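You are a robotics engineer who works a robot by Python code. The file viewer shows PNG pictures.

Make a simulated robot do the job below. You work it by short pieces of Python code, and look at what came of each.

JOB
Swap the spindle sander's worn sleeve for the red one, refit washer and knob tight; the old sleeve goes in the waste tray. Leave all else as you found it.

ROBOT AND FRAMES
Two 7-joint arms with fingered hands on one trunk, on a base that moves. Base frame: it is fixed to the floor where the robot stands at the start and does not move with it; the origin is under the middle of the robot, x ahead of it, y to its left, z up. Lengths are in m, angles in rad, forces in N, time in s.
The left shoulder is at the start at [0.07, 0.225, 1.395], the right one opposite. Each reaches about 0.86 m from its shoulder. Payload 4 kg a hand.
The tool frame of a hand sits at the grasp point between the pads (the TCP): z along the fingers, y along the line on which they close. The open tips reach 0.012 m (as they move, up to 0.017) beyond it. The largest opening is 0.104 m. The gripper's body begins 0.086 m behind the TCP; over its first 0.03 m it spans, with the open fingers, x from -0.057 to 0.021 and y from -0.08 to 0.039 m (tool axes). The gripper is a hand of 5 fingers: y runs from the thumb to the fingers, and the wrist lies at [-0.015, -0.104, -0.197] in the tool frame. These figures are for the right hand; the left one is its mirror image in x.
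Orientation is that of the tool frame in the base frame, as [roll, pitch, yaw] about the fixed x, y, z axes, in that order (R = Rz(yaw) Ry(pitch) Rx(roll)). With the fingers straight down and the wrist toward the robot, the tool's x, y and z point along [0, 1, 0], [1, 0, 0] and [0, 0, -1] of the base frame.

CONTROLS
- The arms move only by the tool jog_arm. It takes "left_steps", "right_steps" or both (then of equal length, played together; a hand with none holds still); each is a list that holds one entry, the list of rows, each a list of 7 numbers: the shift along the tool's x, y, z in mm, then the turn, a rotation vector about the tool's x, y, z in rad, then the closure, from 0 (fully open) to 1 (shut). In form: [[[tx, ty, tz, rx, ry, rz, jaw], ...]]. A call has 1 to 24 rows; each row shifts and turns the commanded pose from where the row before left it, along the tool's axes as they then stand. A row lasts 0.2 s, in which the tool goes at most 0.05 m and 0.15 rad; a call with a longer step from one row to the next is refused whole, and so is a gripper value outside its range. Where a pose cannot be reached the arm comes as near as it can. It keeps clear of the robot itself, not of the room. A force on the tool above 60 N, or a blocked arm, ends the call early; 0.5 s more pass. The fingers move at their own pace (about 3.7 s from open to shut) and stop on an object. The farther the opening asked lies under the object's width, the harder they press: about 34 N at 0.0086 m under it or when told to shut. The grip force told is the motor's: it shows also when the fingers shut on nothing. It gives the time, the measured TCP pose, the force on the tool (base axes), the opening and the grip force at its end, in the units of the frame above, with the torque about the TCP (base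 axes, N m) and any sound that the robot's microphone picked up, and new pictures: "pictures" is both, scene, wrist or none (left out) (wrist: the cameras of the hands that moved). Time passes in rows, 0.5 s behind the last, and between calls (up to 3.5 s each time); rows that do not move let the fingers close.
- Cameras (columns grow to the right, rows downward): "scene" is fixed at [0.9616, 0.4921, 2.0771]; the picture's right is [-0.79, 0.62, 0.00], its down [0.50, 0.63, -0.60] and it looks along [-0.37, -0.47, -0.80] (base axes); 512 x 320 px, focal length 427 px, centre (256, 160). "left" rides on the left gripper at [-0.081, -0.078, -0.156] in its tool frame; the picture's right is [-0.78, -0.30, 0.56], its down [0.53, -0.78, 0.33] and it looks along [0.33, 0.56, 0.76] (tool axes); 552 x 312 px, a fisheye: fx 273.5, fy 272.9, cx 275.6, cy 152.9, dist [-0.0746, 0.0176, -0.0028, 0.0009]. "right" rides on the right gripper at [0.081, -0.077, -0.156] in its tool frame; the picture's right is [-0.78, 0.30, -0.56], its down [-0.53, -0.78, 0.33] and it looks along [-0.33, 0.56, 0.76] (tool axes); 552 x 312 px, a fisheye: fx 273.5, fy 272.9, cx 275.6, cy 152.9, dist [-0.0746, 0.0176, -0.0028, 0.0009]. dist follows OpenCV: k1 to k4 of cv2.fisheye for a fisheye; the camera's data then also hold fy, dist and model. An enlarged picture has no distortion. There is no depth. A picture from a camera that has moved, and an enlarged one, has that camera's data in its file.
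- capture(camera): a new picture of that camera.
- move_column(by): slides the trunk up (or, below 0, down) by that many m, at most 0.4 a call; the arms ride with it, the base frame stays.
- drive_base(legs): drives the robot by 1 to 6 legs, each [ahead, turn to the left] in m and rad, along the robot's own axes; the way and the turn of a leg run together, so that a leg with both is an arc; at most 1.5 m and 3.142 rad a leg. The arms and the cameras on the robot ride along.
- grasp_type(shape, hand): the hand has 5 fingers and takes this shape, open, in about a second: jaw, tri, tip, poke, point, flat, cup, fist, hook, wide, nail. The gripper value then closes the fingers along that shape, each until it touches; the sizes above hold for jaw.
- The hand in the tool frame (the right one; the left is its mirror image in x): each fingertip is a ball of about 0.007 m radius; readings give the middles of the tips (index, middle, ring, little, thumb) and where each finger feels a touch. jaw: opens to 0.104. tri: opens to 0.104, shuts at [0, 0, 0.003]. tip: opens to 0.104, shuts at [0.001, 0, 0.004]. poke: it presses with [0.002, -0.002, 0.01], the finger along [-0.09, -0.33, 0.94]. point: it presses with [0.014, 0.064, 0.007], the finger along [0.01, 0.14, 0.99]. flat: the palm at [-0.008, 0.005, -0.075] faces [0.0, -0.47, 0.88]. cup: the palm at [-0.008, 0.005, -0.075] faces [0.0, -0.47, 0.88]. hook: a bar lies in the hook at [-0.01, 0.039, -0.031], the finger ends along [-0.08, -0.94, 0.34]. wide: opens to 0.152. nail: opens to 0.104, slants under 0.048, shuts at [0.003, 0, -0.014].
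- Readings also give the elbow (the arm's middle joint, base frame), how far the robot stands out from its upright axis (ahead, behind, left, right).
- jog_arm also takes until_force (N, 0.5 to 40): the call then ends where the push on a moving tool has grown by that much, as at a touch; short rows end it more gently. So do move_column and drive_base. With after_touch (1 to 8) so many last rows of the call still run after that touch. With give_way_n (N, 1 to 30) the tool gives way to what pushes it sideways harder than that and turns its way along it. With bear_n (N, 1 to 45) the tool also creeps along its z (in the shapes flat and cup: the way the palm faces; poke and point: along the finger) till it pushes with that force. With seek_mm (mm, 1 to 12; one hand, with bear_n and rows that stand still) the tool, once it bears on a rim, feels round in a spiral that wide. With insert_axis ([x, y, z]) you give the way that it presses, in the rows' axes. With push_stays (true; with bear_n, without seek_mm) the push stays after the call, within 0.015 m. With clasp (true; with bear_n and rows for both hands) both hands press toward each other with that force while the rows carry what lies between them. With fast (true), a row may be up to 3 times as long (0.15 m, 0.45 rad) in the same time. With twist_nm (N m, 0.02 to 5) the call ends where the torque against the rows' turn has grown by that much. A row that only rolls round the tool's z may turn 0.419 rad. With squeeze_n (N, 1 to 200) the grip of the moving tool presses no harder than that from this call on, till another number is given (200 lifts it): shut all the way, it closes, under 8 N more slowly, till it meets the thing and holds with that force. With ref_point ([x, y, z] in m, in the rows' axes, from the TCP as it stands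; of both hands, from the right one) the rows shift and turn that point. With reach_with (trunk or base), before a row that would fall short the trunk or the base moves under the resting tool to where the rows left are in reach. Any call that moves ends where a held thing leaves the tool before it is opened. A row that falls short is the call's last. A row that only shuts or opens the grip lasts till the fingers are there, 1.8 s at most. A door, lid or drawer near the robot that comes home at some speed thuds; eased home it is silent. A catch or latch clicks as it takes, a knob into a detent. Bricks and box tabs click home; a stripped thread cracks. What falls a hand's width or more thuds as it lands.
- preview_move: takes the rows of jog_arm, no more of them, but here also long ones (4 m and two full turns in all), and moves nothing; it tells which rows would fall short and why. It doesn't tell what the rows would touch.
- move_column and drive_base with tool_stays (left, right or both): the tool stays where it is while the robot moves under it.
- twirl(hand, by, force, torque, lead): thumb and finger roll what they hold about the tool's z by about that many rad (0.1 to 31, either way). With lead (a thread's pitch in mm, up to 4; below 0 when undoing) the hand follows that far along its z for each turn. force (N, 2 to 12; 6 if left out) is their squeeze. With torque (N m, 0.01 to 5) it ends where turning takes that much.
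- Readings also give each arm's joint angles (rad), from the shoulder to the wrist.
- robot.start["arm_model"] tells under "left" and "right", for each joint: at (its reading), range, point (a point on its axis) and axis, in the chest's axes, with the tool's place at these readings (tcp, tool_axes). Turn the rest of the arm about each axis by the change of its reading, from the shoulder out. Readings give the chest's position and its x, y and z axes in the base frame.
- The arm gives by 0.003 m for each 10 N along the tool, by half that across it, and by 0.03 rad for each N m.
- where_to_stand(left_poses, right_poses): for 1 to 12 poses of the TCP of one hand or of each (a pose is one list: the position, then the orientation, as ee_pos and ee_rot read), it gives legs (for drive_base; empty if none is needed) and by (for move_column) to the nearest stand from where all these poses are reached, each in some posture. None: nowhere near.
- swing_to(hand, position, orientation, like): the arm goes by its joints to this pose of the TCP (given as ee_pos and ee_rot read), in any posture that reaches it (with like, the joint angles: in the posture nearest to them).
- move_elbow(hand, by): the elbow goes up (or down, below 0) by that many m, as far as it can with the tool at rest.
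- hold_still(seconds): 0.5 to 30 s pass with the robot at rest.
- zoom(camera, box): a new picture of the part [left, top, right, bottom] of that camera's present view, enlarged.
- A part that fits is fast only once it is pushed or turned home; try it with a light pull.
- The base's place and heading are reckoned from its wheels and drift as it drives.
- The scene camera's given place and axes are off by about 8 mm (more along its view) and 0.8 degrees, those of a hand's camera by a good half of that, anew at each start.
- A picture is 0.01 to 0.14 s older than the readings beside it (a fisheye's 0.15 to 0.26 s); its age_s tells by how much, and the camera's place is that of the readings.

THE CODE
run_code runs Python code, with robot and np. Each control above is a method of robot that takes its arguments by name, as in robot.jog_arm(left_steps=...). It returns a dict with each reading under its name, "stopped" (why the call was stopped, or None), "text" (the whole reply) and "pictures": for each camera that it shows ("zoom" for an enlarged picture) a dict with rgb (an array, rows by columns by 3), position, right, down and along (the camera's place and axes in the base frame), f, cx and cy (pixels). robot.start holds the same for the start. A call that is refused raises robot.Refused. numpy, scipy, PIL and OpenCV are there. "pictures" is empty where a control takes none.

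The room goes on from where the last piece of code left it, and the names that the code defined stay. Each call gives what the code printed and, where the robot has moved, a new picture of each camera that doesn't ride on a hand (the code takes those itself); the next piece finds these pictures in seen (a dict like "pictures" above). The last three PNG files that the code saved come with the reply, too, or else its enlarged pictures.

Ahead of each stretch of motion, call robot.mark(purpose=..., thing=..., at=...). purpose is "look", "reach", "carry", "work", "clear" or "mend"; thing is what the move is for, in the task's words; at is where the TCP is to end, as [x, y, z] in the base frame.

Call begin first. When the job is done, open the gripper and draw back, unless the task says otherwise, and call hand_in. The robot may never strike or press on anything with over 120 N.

Request:
begin()

```text
The code runs in /workdir/runs/start0.
t: 0.0
left_ee_pos: [0.6077, -0.0612, 1.2635]
left_ee_rot: [-3.141, 0.0, 1.572]
left_wrist_force: [-0.2, 0.8, 0.1]
left_ft_torque: [0.0, 0.02, 0.02]
left_gripper_width: 0.1036
left_finger_force: 0.1
left_shape: jaw
left_fingertips: [[-0.006, 0.0586, 0.0024], [0.0112, 0.0588, 0.0038], [0.0281, 0.06, -0.0006], [0.0424, 0.0567, -0.0187], [-0.0005, -0.0593, 0.0015]]
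left_joint angles: [1.641, 0.122, -1.459, 1.405, 1.002, -1.51, 1.269]
left_elbow: [0.3987, 0.243, 1.419]
right_ee_pos: [0.3903, -0.3981, 1.2753]
right_ee_rot: [3.141, -0.001, 1.571]
right_wrist_force: [-0.8, 0.3, -0.3]
right_ft_torque: [0.04, 0.02, 0.04]
right_gripper_width: 0.1038
right_finger_force: 0.1
right_shape: jaw
right_fingertips: [[0.0061, 0.058, 0.0031], [-0.0109, 0.0589, 0.0038], [-0.0282, 0.0595, 0.0005], [-0.0427, 0.0576, -0.0188], [-0.0008, -0.0593, 0.0019]]
right_joint angles: [0.126, 1.044, 0.553, 2.307, 1.206, -1.845, 0.412]
right_elbow: [0.1047, -0.5184, 1.24]
trunk travel left (down, up): [-0.89, 0.05]
robot x, y, heading: [0.0034, 0.0022, 0.001]
stands out: [0.684, 0.27, 0.309, 0.593]
chest position: [-0.0004, 0.0005, 1.3945]
chest axes: [[1.0, 0.0, -0.0002], [0.0, 1.0, 0.0002], [0.0002, -0.0002, 1.0]]
at 0 s; pictures: scene
```

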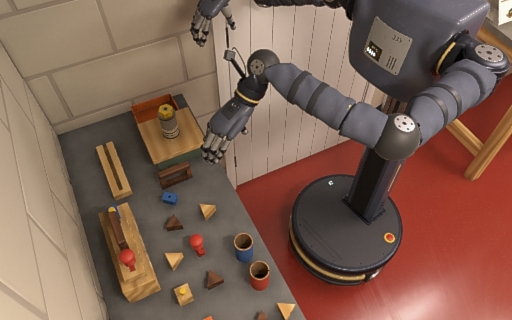

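```python
import json
print({k:(v if k not in ('pictures','text') else None) for k,v in robot.start.items()})
from PIL import Image
def sv(p,name,scale=1):
    im=Image.fromarray(np.asarray(p['rgb']).astype(np.uint8))
    if scale!=1: im=im.resize((int(im.width*scale),int(im.height*scale)),Image.LANCZOS)
    im.save(name)
z1=robot.zoom(camera='scene',box=[120,85,220,185])
print(z1['text'])
print({k:(v if k!='rgb' else v.shape) for k,v in z1['pictures']['zoom'].items()})
z2=robot.zoom(camera='scene',box=[60,140,330,320])
z3=robot.zoom(camera='scene',box=[215,220,305,300])
```

```text
{'stopped': None, 'text': None, 't': 0.0, 'left_ee_pos': [0.6077, -0.0612, 1.2635], 'left_ee_rot': [-3.141, 0.0, 1.572], 'left_wrist_force': [-0.2, 0.8, 0.1], 'left_ft_torque': [0.0, 0.02, 0.02], 'left_gripper_width': 0.1036, 'left_finger_force': 0.1, 'left_shape': 'jaw', 'left_fingertips': [[-0.006, 0.0586, 0.0024], [0.0112, 0.0588, 0.0038], [0.0281, 0.06, -0.0006], [0.0424, 0.0567, -0.0187], [-0.0005, -0.0593, 0.0015]], 'left_joint angles': [1.641, 0.122, -1.459, 1.405, 1.002, -1.51, 1.269], 'left_elbow': [0.3987, 0.243, 1.419], 'right_ee_pos': [0.3903, -0.3981, 1.2753], 'right_ee_rot': [3.141, -0.001, 1.571], 'right_wrist_force': [-0.8, 0.3, -0.3], 'right_ft_torque': [0.04, 0.02, 0.04], 'right_gripper_width': 0.1038, 'right_finger_force': 0.1, 'right_shape': 'jaw', 'right_fingertips': [[0.0061, 0.058, 0.0031], [-0.0109, 0.0589, 0.0038], [-0.0282, 0.0595, 0.0005], [-0.0427, 0.0576, -0.0188], [-0.0008, -0.0593, 0.0019]], 'right_joint angles': [0.126, 1.044, 0.553, 2.307, 1.206, -1.845, 0.412], 'right_elbow': [0.1047, -0.5184, 1.24], 'trunk travel left (down, up)': [-0.89, 0.05], 'robot x, y, heading': [0.0034, 0.0022, 0.001], 'stands out': [0.684, 0.27, 0.309, 0.593], 'chest position': [-0.0004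, 0.0005, 1.3945], 'chest axes': [[1.0, 0.0, -0.0002], [0.0, 1.0, 0.0002], [0.0002, -0.0002, 1.0]], 'pictures': None, 'arm_model': {'left': {'at': [1.64078, 0.12147, -1.4591, 1.40482, 1.00182, -1.50901, 1.26868], 'range': [[-1.15192, 2.96706], [-0.40143, 2.56563], [-2.56563, 2.56563], [0.03491, 2.51327], [-2.86234, 2.86234], [-2.00713, 2.00713], [-3.00197, 3.00197]], 'point': [[0.0697, 0.1553, 0.0], [0.0697, 0.2253, 0.0], [0.1678, 0.2373, 0.0069], [0.3988, 0.2455, 0.0254], [0.4451, 0.1566, 0.0392], [0.503, -0.0442, 0.0665], [0.5361, -0.0442, 0.0226]], 'axis': [[0.0, -1.0, 0.0002], [-0.0701, 0.0002, 0.9975], [-0.9902, -0.1211, -0.0695], [0.0831, -0.1108, -0.9904], [-0.2743, 0.9529, -0.1297], [-0.7624, -0.2976, -0.5746], [-0.602, 0.0001, 0.7985]], 'slides': [False, False, False, False, False, False, False], 'tcp': [0.6074, -0.0593, -0.1307], 'tool_axes': [[-0.0001, 1.0, -0.0002], [1.0, 0.0001, 0.0002], [0.0002, -0.0002, -1.0]]}, 'right': {'at': [0.12479, 1.04388, 0.55309, 2.30733, 1.20602, -1.84534, 0.41137], 'range': [[-1.15192, 2.96706], [-0.40143, 2.56563], [-2.56563, 2.56563], [0.03491, 2.51327], [-2.86234, 2.86234], [-2.00713, 2.00713], [-3.00197, 3.00197]], 'point': [[0.0697, -0.1547, 0.0001], [0.0697, -0.2247, 0.0001], [0.076, -0.3103, -0.0493], [0.1062, -0.5153, -0.1534], [0.1714, -0.4934, -0.0791], [0.2855, -0.4123, 0.0784], [0.3187, -0.4123, 0.0345]], 'axis': [[0.0, -1.0, 0.0002], [-0.9922, 0.0, -0.1247], [0.0627, -0.8644, -0.4988], [-0.6129, -0.4278, 0.6643], [0.5414, 0.3849, 0.7475], [0.319, -0.9166, 0.241], [0.602, -0.0004, -0.7985]], 'slides': [False, False, False, False, False, False, False], 'tcp': [0.39, -0.3974, -0.1188], 'tool_axes': [[0.0003, 1.0, -0.0003], [1.0, -0.0003, 0.0002], [0.0002, -0.0003, -1.0]]}}}
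3.20 times; it has an f, cx and cy of its own
{'position': array([0.9616, 0.4921, 2.0771]), 'right': array([-0.7854,  0.619 ,  0.    ]), 'down': array([ 0.4972,  0.6307, -0.5958]), 'along': array([-0.3688, -0.4679, -0.8031]), 'f': 1367.8, 'cx': 531.2, 'cy': 240.0, 'age_s': 0.11, 'rgb': (320, 512, 3)}
at 0 s; pictures: 002_zoom.png, 003_zoom.png, 004_zoom.png
```

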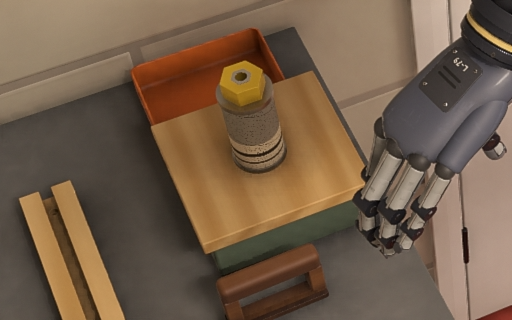

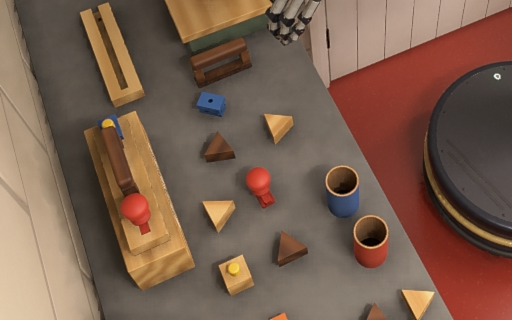

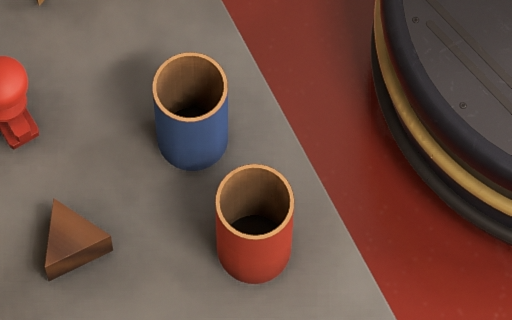

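```python
P={}
for c in ['left','right','scene']:
    r=robot.capture(camera=c)
    P[c+'0']=r['pictures'][c]
    print(c,{k:(v if k!='rgb' else v.shape) for k,v in r['pictures'][c].items()})
    sv(r['pictures'][c],c+'0.png',2)
```

```text
left {'position': array([ 0.5293, -0.1414,  1.4206]), 'right': array([-0.296 , -0.7765, -0.5563]), 'down': array([-0.7762,  0.5349, -0.3337]), 'along': array([ 0.5567,  0.333 , -0.7611]), 'f': 273.5, 'cx': 275.6, 'cy': 152.9, 'fy': 272.9, 'dist': array([-0.0746,  0.0176, -0.0028,  0.0009]), 'model': 'fisheye', 'age_s': 0.234, 'rgb': (312, 552, 3)}
right {'position': array([ 0.3121, -0.3166,  1.4321]), 'right': array([ 0.2955, -0.7766,  0.5563]), 'down': array([-0.7775, -0.5339, -0.3323]), 'along': array([ 0.5551, -0.3343, -0.7617]), 'f': 273.5, 'cx': 275.6, 'cy': 152.9, 'fy': 272.9, 'dist': array([-0.0746,  0.0176, -0.0028,  0.0009]), 'model': 'fisheye', 'age_s': 0.247, 'rgb': (312, 552, 3)}
scene {'position': array([0.9616, 0.4921, 2.0771]), 'right': array([-0.7854,  0.619 ,  0.    ]), 'down': array([ 0.4972,  0.6307, -0.5958]), 'along': array([-0.3688, -0.4679, -0.8031]), 'f': 427.4, 'cx': 256.0, 'cy': 160.0, 'age_s': 0.11, 'rgb': (320, 512, 3)}
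at 0 s; pictures: left0.png, right0.png, scene0.png
```

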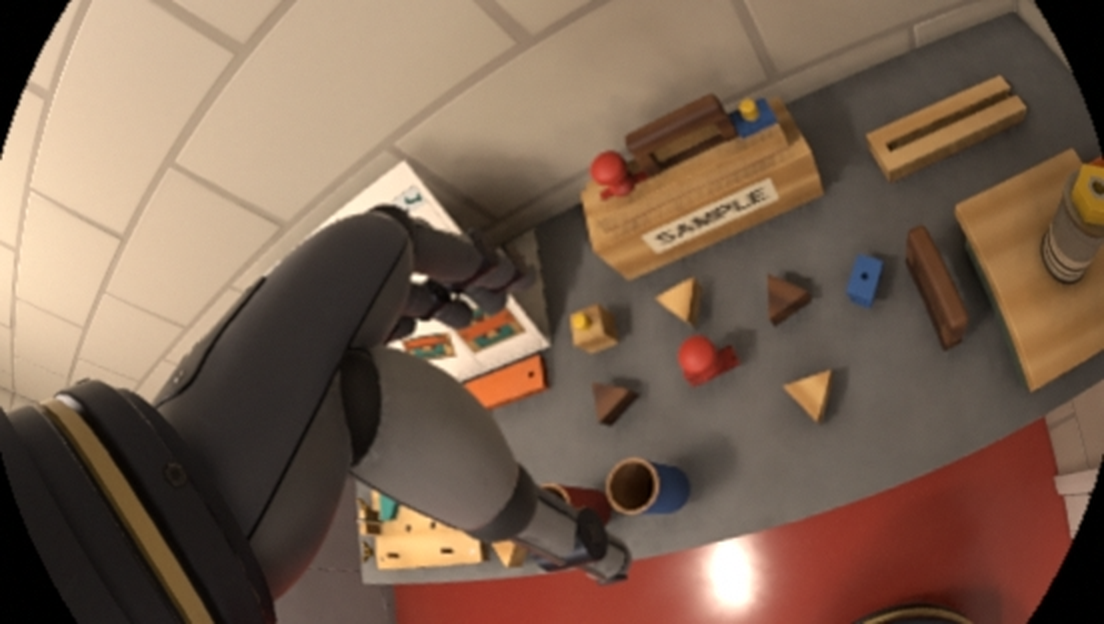

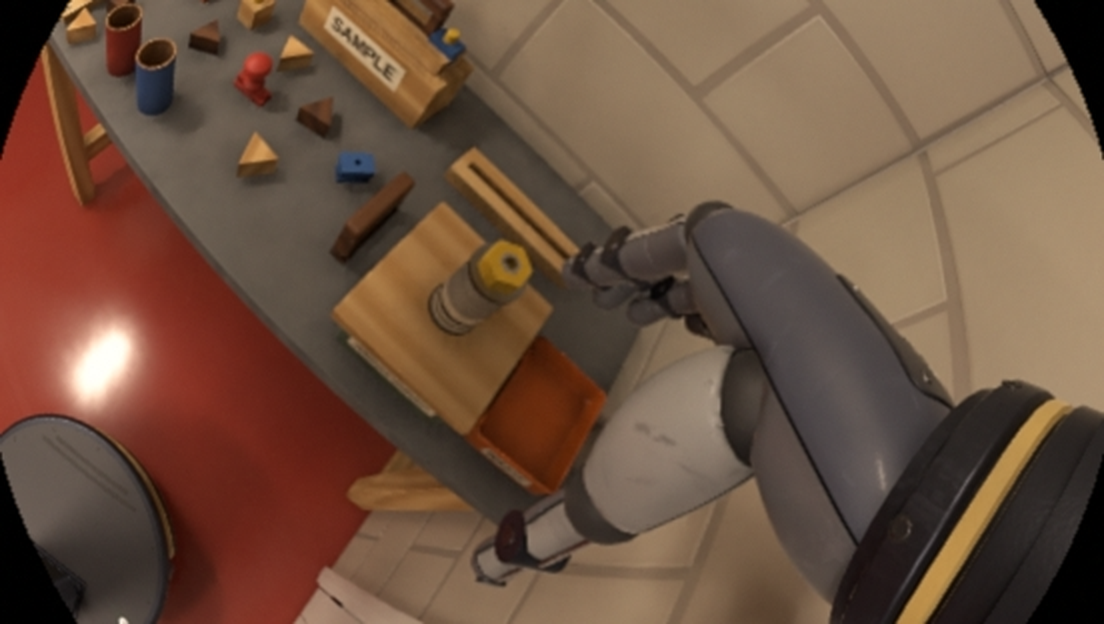

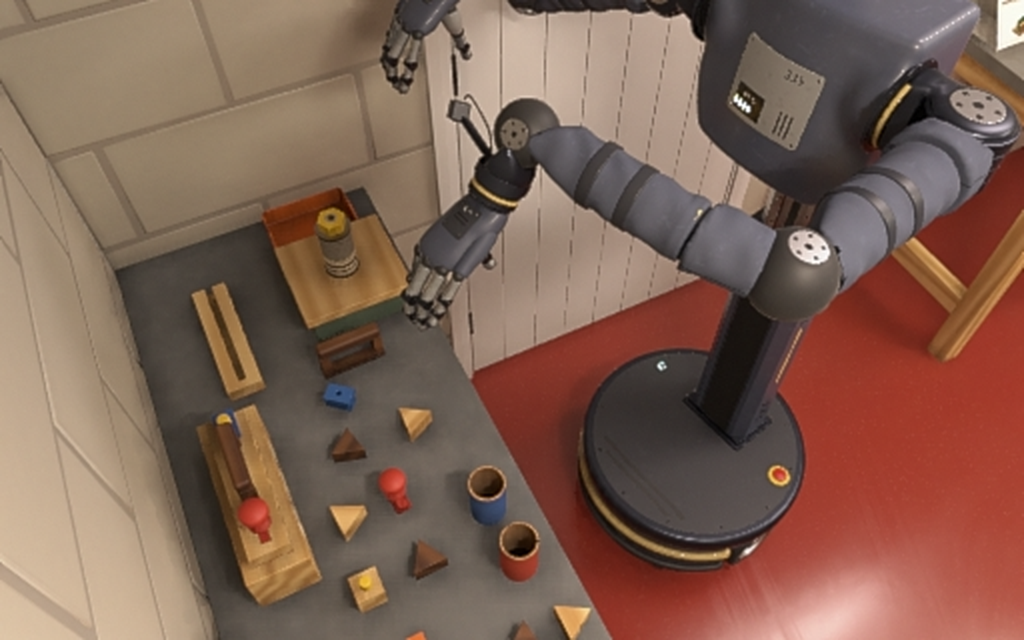

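```python
def Z(cam,box,name,scale=2):
    r=robot.zoom(camera=cam,box=box)
    p=r['pictures']['zoom']; P[name]=p; sv(p,name+'.png',scale)
    print(name,{k:(v if k!='rgb' else v.shape) for k,v in p.items()})
    return p
Z('scene',[140,92,200,146],'s_knob')
Z('right',[195,110,285,175],'r_knob')
Z('left',[490,65,552,155],'l_knob')
```

```text
s_knob {'position': array([0.9616, 0.4921, 2.0771]), 'right': array([-0.7854,  0.619 ,  0.    ]), 'down': array([ 0.4972,  0.6307, -0.5958]), 'along': array([-0.3688, -0.4679, -0.8031]), 'f': 2532.9, 'cx': 765.6, 'cy': 403.0, 'age_s': 0.11, 'rgb': (320, 512, 3)}
r_knob {'position': array([ 0.3121, -0.3166,  1.4321]), 'right': array([ 0.2955, -0.7766,  0.5563]), 'down': array([-0.7775, -0.5339, -0.3323]), 'along': array([ 0.5551, -0.3343, -0.7617]), 'f': 1606.4, 'cx': 496.0, 'cy': 340.6, 'age_s': 0.247, 'rgb': (552, 552, 3)}
l_knob {'position': array([ 0.5293, -0.1414,  1.4206]), 'right': array([-0.296 , -0.7765, -0.5563]), 'down': array([-0.7762,  0.5349, -0.3337]), 'along': array([ 0.5567,  0.333 , -0.7611]), 'f': 255.7, 'cx': 3.5, 'cy': 548.1, 'age_s': 0.234, 'rgb': (552, 552, 3)}
at 0 s; pictures: s_knob.png, r_knob.png, l_knob.png
```

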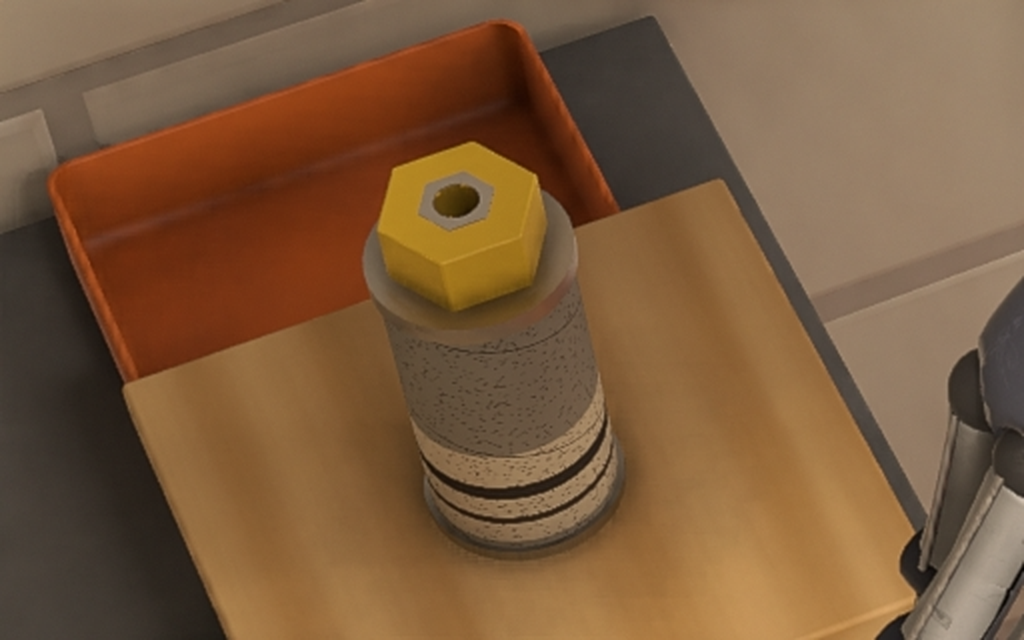

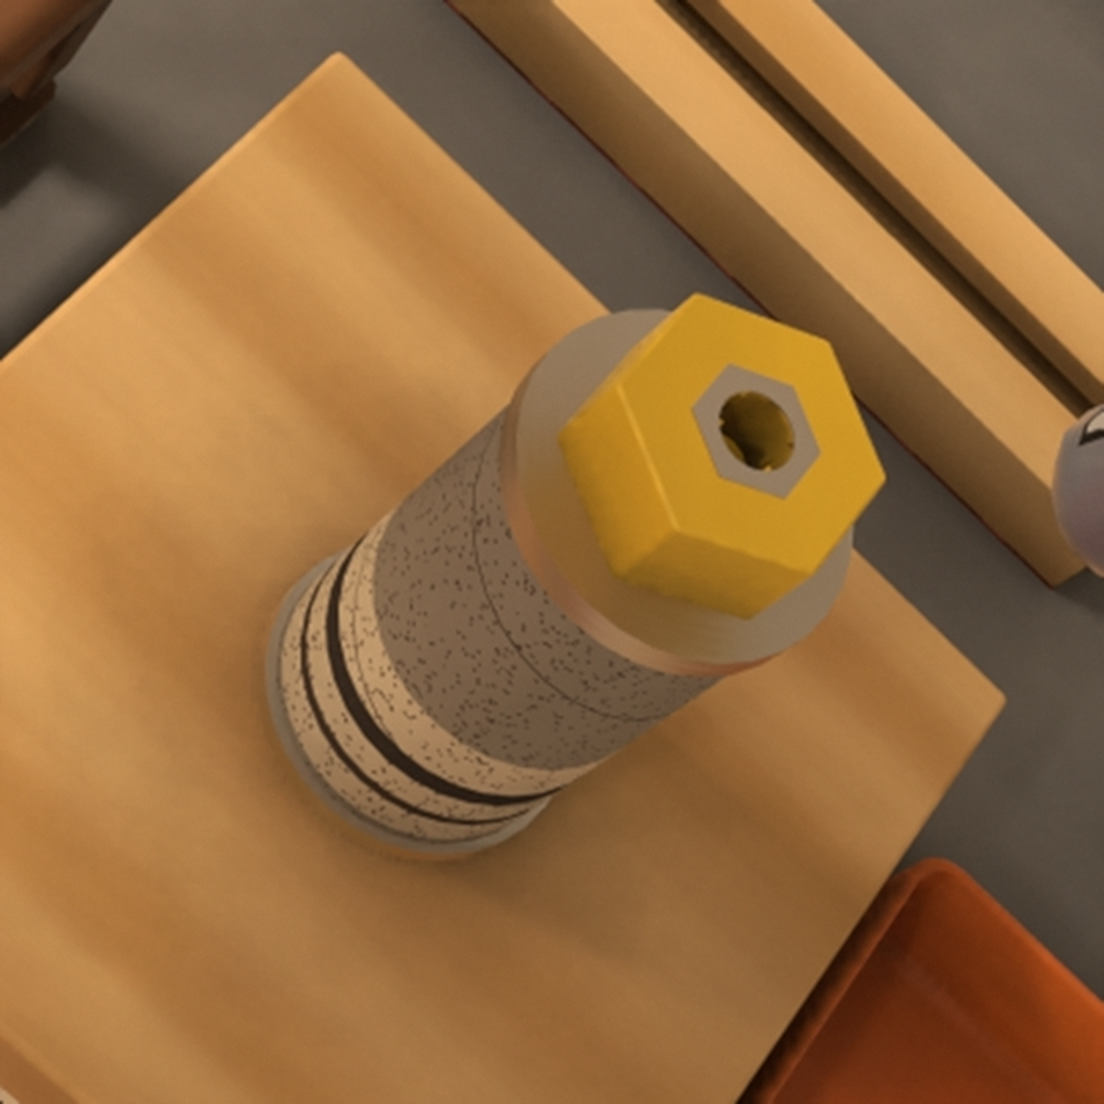

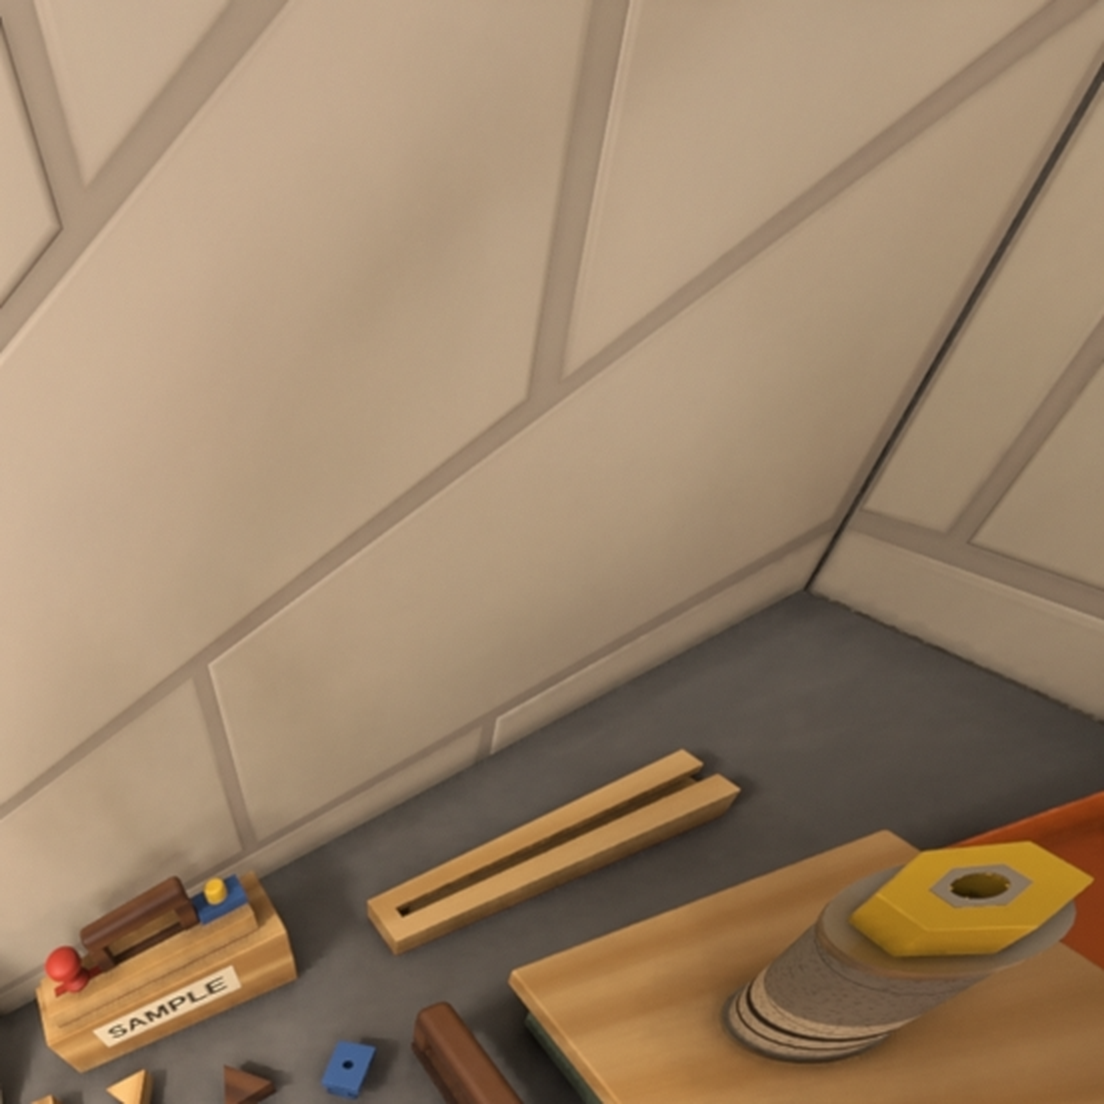

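```python
Z('right',[160,155,230,220],'r_label')
Z('right',[225,160,310,255],'r_tray')
Z('right',[150,80,320,260],'r_all')
```

```text
r_label {'position': array([ 0.3121, -0.3166,  1.4321]), 'right': array([ 0.2955, -0.7766,  0.5563]), 'down': array([-0.7775, -0.5339, -0.3323]), 'along': array([ 0.5551, -0.3343, -0.7617]), 'f': 1835.5, 'cx': 861.1, 'cy': 18.1, 'age_s': 0.247, 'rgb': (552, 552, 3)}
r_tray {'position': array([ 0.3121, -0.3166,  1.4321]), 'right': array([ 0.2955, -0.7766,  0.5563]), 'down': array([-0.7775, -0.5339, -0.3323]), 'along': array([ 0.5551, -0.3343, -0.7617]), 'f': 1462.9, 'cx': 323.3, 'cy': -38.3, 'age_s': 0.247, 'rgb': (552, 552, 3)}
r_all {'position': array([ 0.3121, -0.3166,  1.4321]), 'right': array([ 0.2955, -0.7766,  0.5563]), 'down': array([-0.7775, -0.5339, -0.3323]), 'along': array([ 0.5551, -0.3343, -0.7617]), 'f': 719.8, 'cx': 408.0, 'cy': 217.7, 'age_s': 0.247, 'rgb': (552, 552, 3)}
at 0 s; pictures: r_label.png, r_tray.png, r_all.png
```

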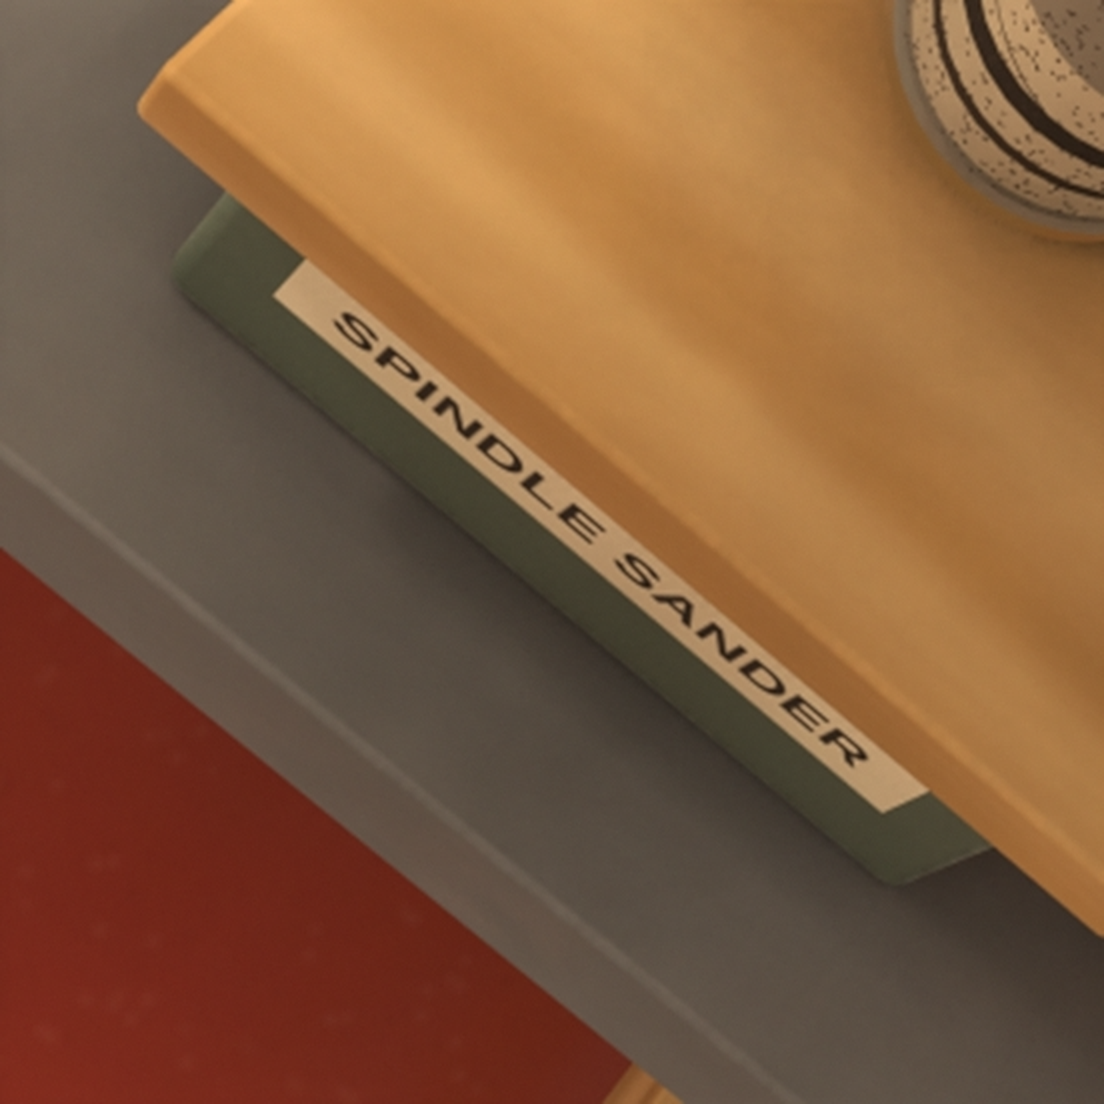

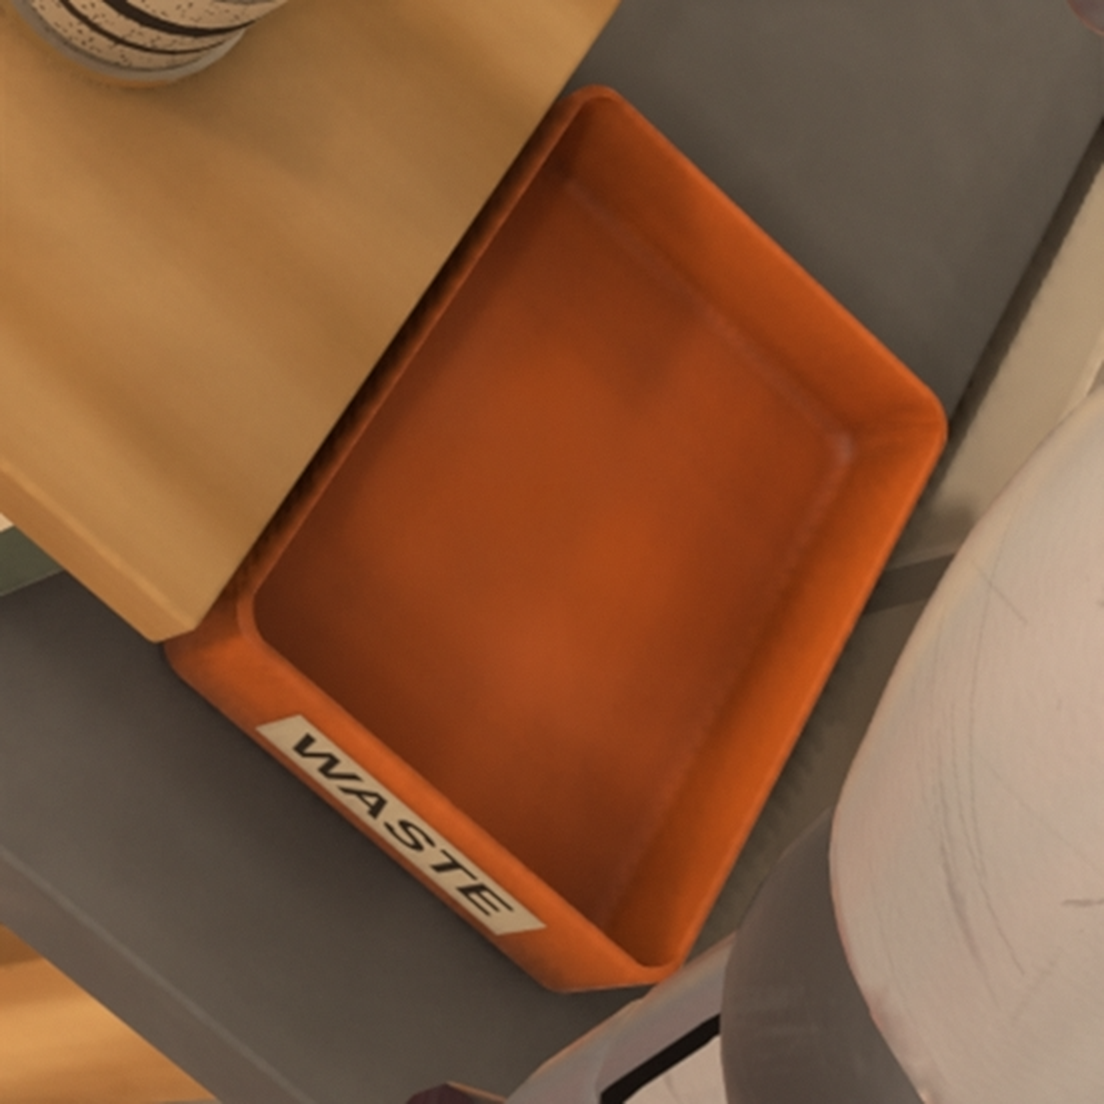

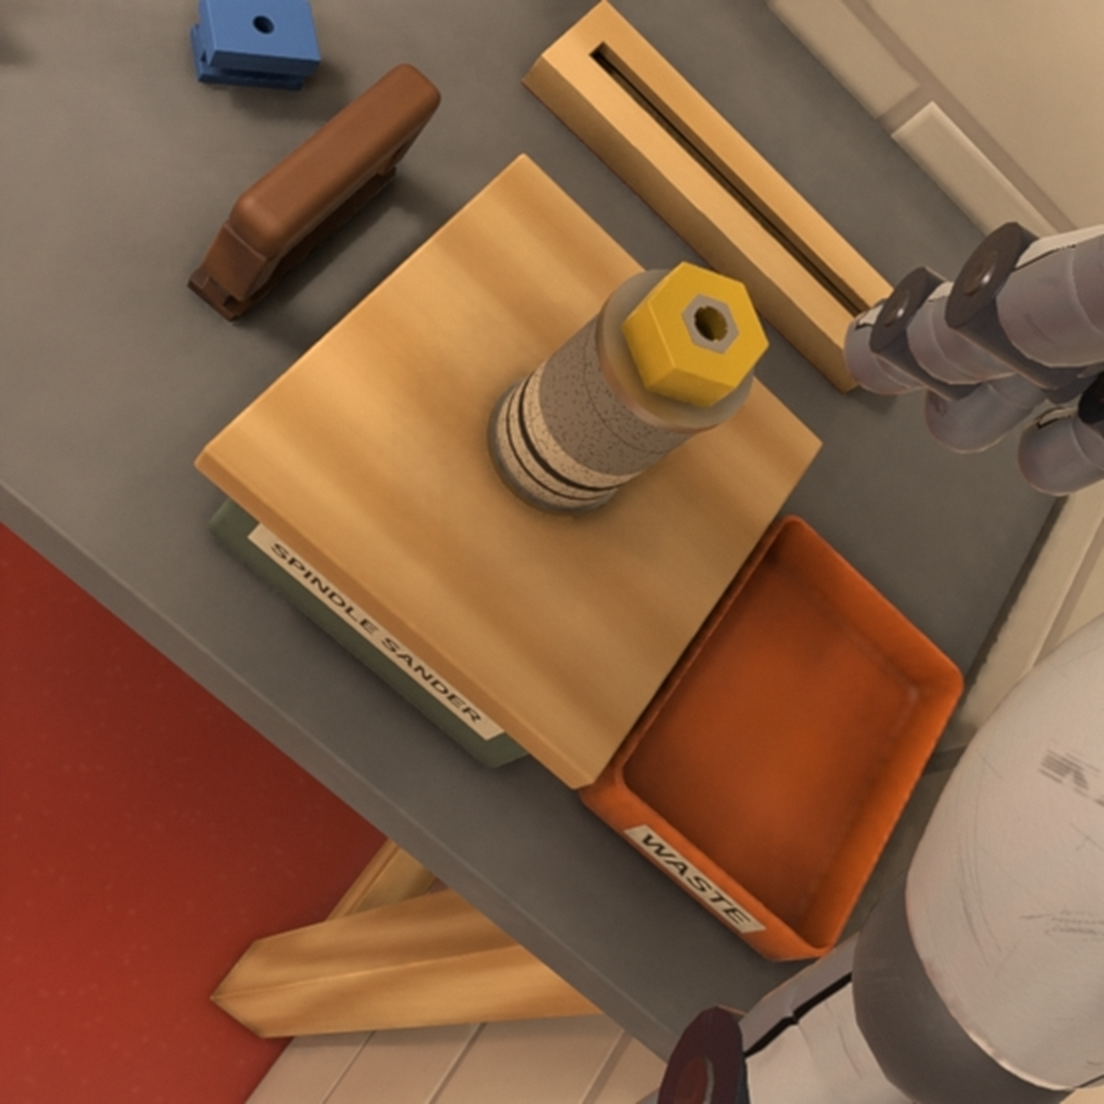

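```python
import cv2
from scipy.spatial.transform import Rotation as Rot
from scipy.optimize import least_squares
np.set_printoptions(precision=4,suppress=True,linewidth=160)
def camR(p): 
    M=np.stack([p['right'],p['down'],p['along']],1).astype(float)
    u,_,vt=np.linalg.svd(M); return u@vt
def rayc(p,u,v,s=2):
    u=u/s; v=v/s
    if p.get('model')=='fisheye':
        K=np.array([[p['f'],0,p['cx']],[0,p['fy'],p['cy']],[0,0,1]])
        x=cv2.fisheye.undistortPoints(np.array([[[u,v]]],float),K,np.array(p['dist']))[0,0]
        d=np.array([x[0],x[1],1])
    else: d=np.array([(u-p['cx'])/p['f'],(v-p['cy'])/p['f'],1])
    return d/np.linalg.norm(d)
def ray(p,u,v,s=2):
    if isinstance(p,str): p=P[p]
    return np.array(p['position'],float),camR(p)@rayc(p,u,v,s)
def tri(obs):
    A=np.zeros((3,3));b=np.zeros(3);rs=[]
    for o in obs:
        c,d=ray(*o); M=np.eye(3)-np.outer(d,d);A+=M;b+=M@c;rs.append((c,M))
    x=np.linalg.solve(A,b)
    return x,np.array([np.linalg.norm(M@(x-c)) for c,M in rs])
def onz(p,u,v,z,s=2):
    c,d=ray(p,u,v,s); return c+d*(z-c[2])/d[2]
def proj(p,X,s=2):
    if isinstance(p,str): p=P[p]
    x=(np.atleast_2d(X)-p['position'])@camR(p)
    if p.get('model')=='fisheye':
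        K=np.array([[p['f'],0,p['cx']],[0,p['fy'],p['cy']],[0,0,1]])
        r=np.hypot(x[:,0],x[:,1]); th=np.arctan2(r,x[:,2]); k=p['dist']
        td=th*(1+k[0]*th**2+k[1]*th**4+k[2]*th**6+k[3]*th**8)
        return s*np.stack([p['f']*td*x[:,0]/r+p['cx'],p['fy']*td*x[:,1]/r+p['cy']],1)
    return s*np.stack([p['f']*x[:,0]/x[:,2]+p['cx'],p['f']*x[:,1]/x[:,2]+p['cy']],1)
print('knob top',tri([('s_knob',456,201),('r_knob',757,430),('l_knob',981,885)]))
print('table far right',tri([('s_knob',124,384),('r_knob',1006,698),('l_knob',887,829)]))
print('table far left',tri([('r_knob',338,52),('l_knob',511,973)]))
print('table near right',tri([('s_knob',722,179),('r_all',593,779)]))
Z('scene',[215,220,305,300],'s_red')
Z('right',[35,0,100,65],'r_red')
Z('left',[250,205,360,285],'l_red')
```

```text
knob top (array([ 0.5976, -0.4334,  1.0636]), array([0.0071, 0.0051, 0.0023]))
table far right (array([ 0.671 , -0.541 ,  0.9426]), array([0.0074, 0.0052, 0.0022]))
table far left (array([ 0.7057, -0.3604,  0.9401]), array([0.0004, 0.0004]))
table near right (array([ 0.4864, -0.5017,  0.9449]), array([0.0063, 0.0063]))
s_red {'position': array([0.9616, 0.4921, 2.0771]), 'right': array([-0.7854,  0.619 ,  0.    ]), 'down': array([ 0.4972,  0.6307, -0.5958]), 'along': array([-0.3688, -0.4679, -0.8031]), 'f': 1709.7, 'cx': 240.0, 'cy': -240.0, 'age_s': 0.11, 'rgb': (320, 512, 3)}
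r_red {'position': array([ 0.3121, -0.3166,  1.4321]), 'right': array([ 0.2955, -0.7766,  0.5563]), 'down': array([-0.7775, -0.5339, -0.3323]), 'along': array([ 0.5551, -0.3343, -0.7617]), 'f': 319.0, 'cx': 683.9, 'cy': 683.9, 'age_s': 0.247, 'rgb': (552, 552, 3)}
l_red {'position': array([ 0.5293, -0.1414,  1.4206]), 'right': array([-0.296 , -0.7765, -0.5563]), 'down': array([-0.7762,  0.5349, -0.3337]), 'along': array([ 0.5567,  0.333 , -0.7611]), 'f': 1193.2, 'cx': 124.1, 'cy': -175.6, 'age_s': 0.234, 'rgb': (552, 552, 3)}
at 0 s; pictures: s_red.png, r_red.png, l_red.png
```

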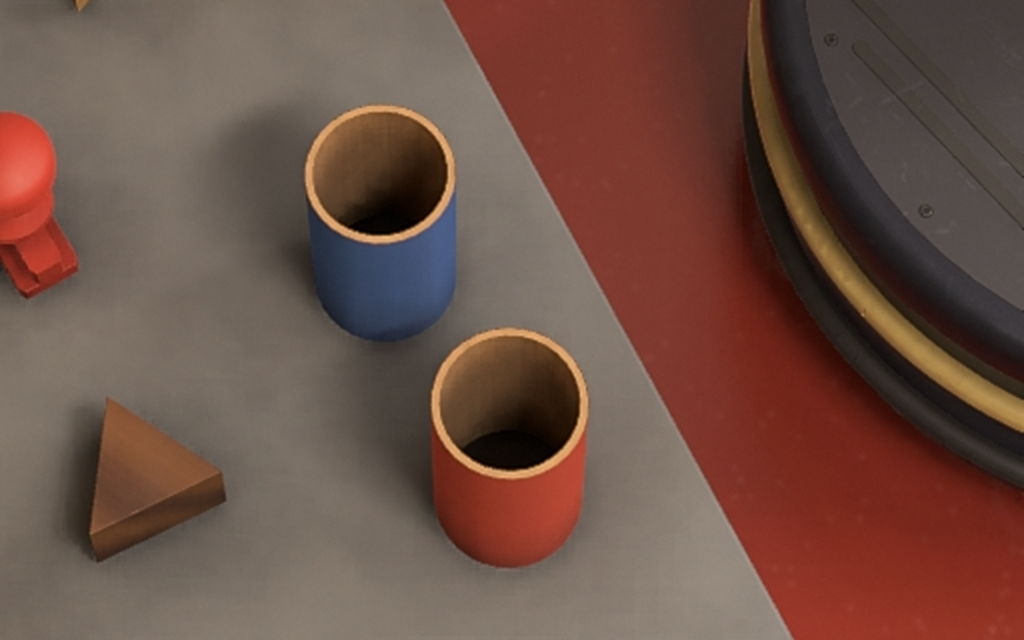

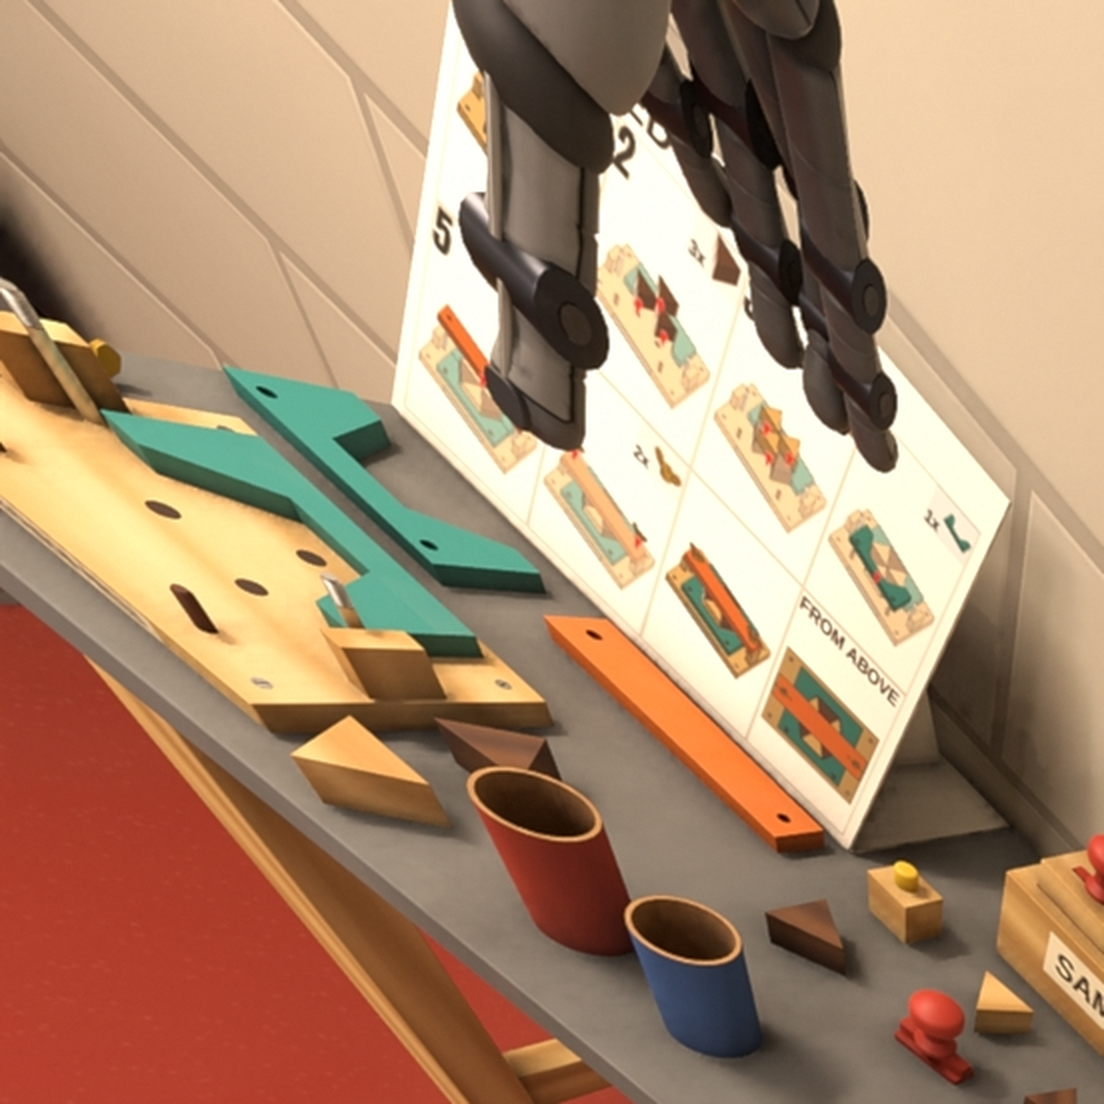

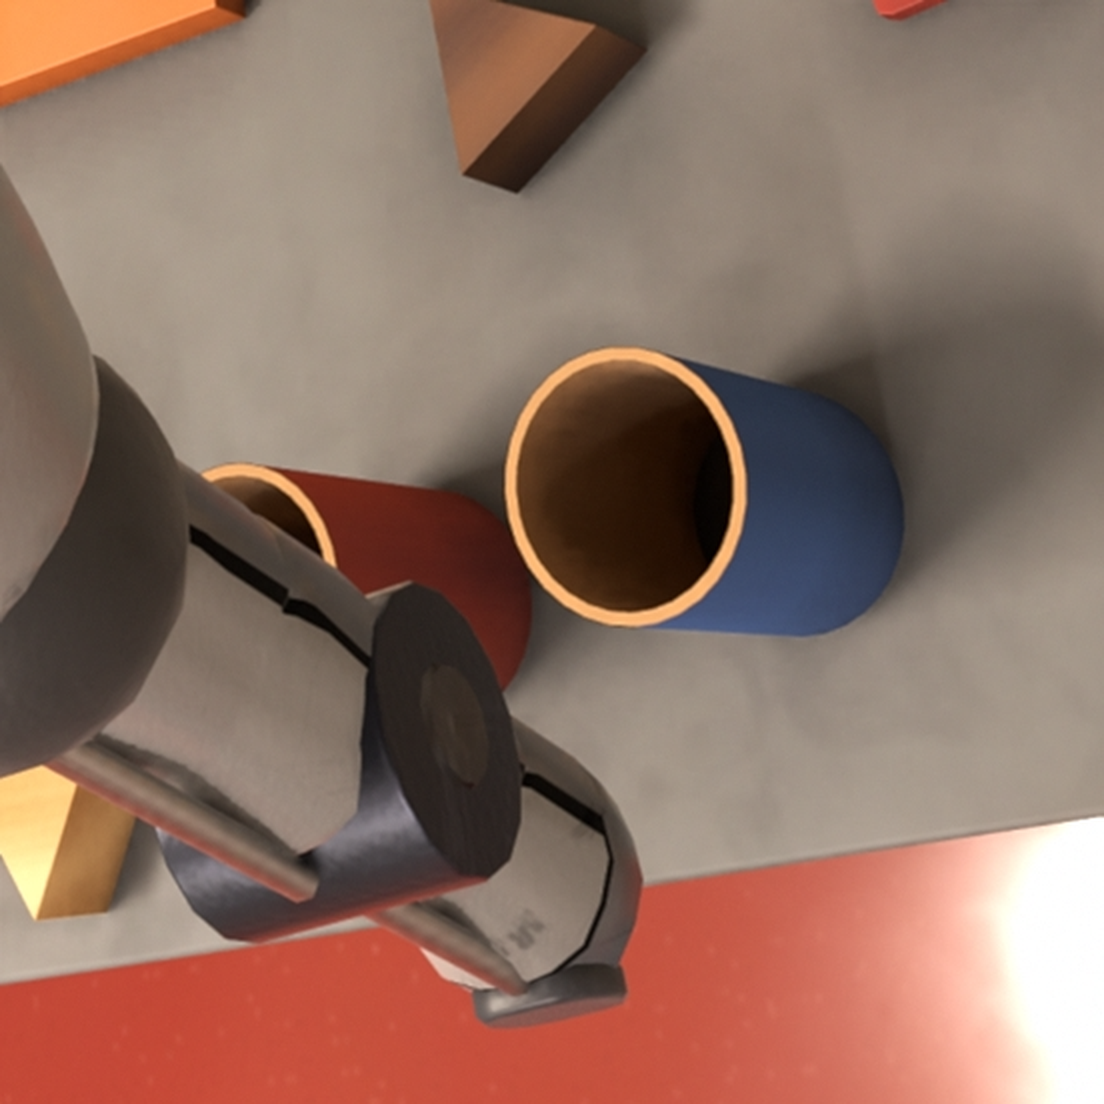

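```python
Z('scene',[140,150,268,230],'s_a')
Z('scene',[140,235,268,315],'s_b')
Z('scene',[80,110,208,200],'s_c')
```

```text
s_a {'position': array([0.9616, 0.4921, 2.0771]), 'right': array([-0.7854,  0.619 ,  0.    ]), 'down': array([ 0.4972,  0.6307, -0.5958]), 'along': array([-0.3688, -0.4679, -0.8031]), 'f': 1709.7, 'cx': 464.0, 'cy': 40.0, 'age_s': 0.11, 'rgb': (320, 512, 3)}
s_b {'position': array([0.9616, 0.4921, 2.0771]), 'right': array([-0.7854,  0.619 ,  0.    ]), 'down': array([ 0.4972,  0.6307, -0.5958]), 'along': array([-0.3688, -0.4679, -0.8031]), 'f': 1709.7, 'cx': 464.0, 'cy': -300.0, 'age_s': 0.11, 'rgb': (320, 512, 3)}
s_c {'position': array([0.9616, 0.4921, 2.0771]), 'right': array([-0.7854,  0.619 ,  0.    ]), 'down': array([ 0.4972,  0.6307, -0.5958]), 'along': array([-0.3688, -0.4679, -0.8031]), 'f': 1519.8, 'cx': 654.2, 'cy': 177.8, 'age_s': 0.11, 'rgb': (320, 512, 3)}
at 0 s; pictures: s_a.png, s_b.png, s_c.png
```

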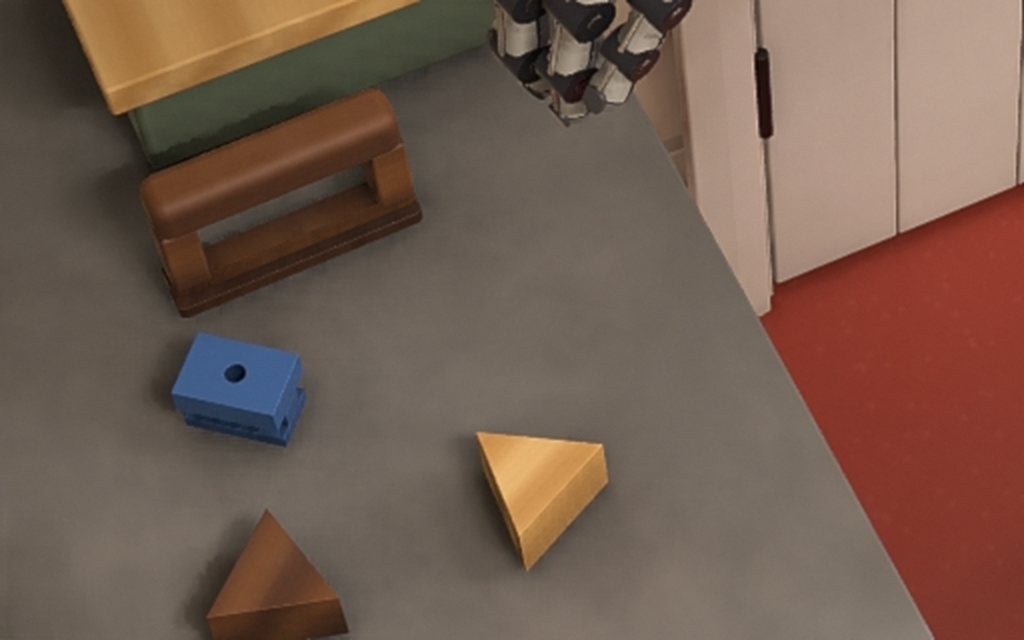

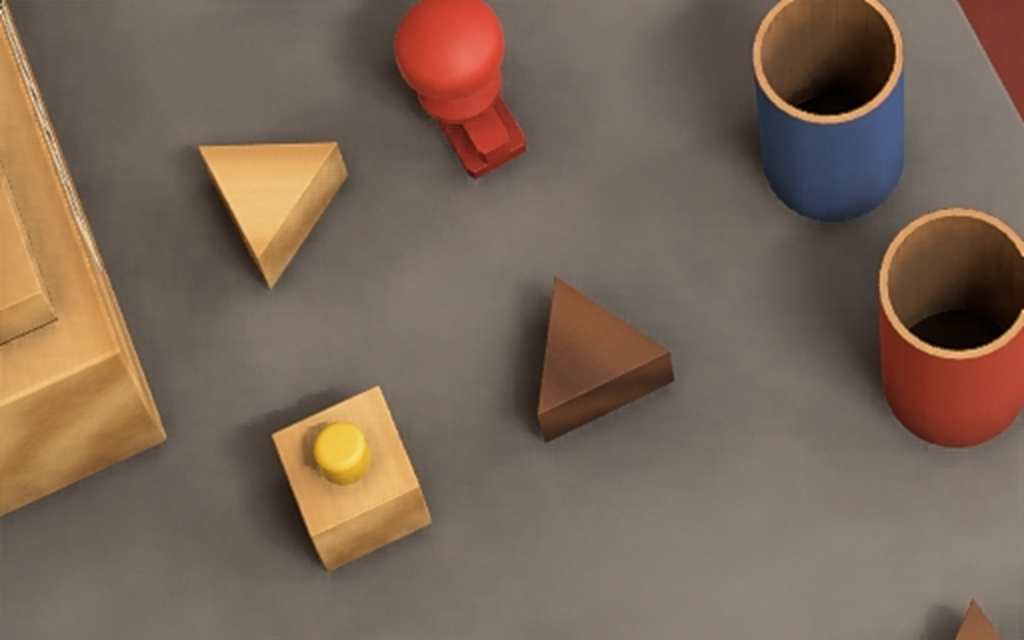

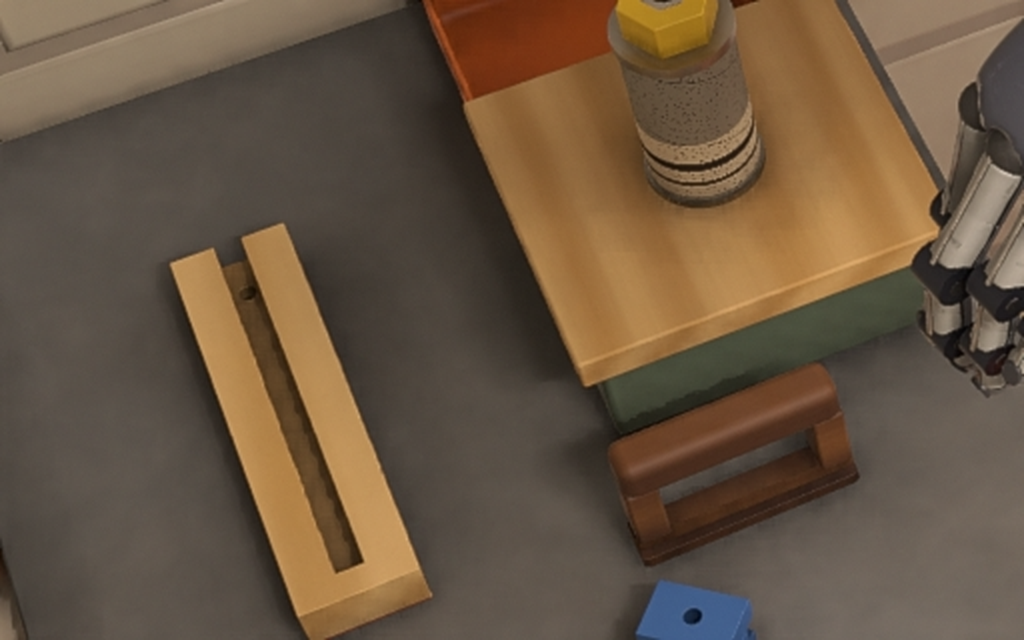

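```python
Z('left',[275,110,450,230],'l_a')
Z('right',[85,0,210,135],'r_a')
Z('left',[420,100,540,210],'l_b')
```

```text
l_a {'position': array([ 0.5293, -0.1414,  1.4206]), 'right': array([-0.296 , -0.7765, -0.5563]), 'down': array([-0.7762,  0.5349, -0.3337]), 'along': array([ 0.5567,  0.333 , -0.7611]), 'f': 683.4, 'cx': 1.2, 'cy': 219.6, 'age_s': 0.234, 'rgb': (552, 552, 3)}
r_a {'position': array([ 0.3121, -0.3166,  1.4321]), 'right': array([ 0.2955, -0.7766,  0.5563]), 'down': array([-0.7775, -0.5339, -0.3323]), 'along': array([ 0.5551, -0.3343, -0.7617]), 'f': 662.9, 'cx': 714.9, 'cy': 585.7, 'age_s': 0.247, 'rgb': (552, 552, 3)}
l_b {'position': array([ 0.5293, -0.1414,  1.4206]), 'right': array([-0.296 , -0.7765, -0.5563]), 'down': array([-0.7762,  0.5349, -0.3337]), 'along': array([ 0.5567,  0.333 , -0.7611]), 'f': 487.7, 'cx': -291.7, 'cy': 268.7, 'age_s': 0.234, 'rgb': (552, 552, 3)}
at 0 s; pictures: l_a.png, r_a.png, l_b.png
```

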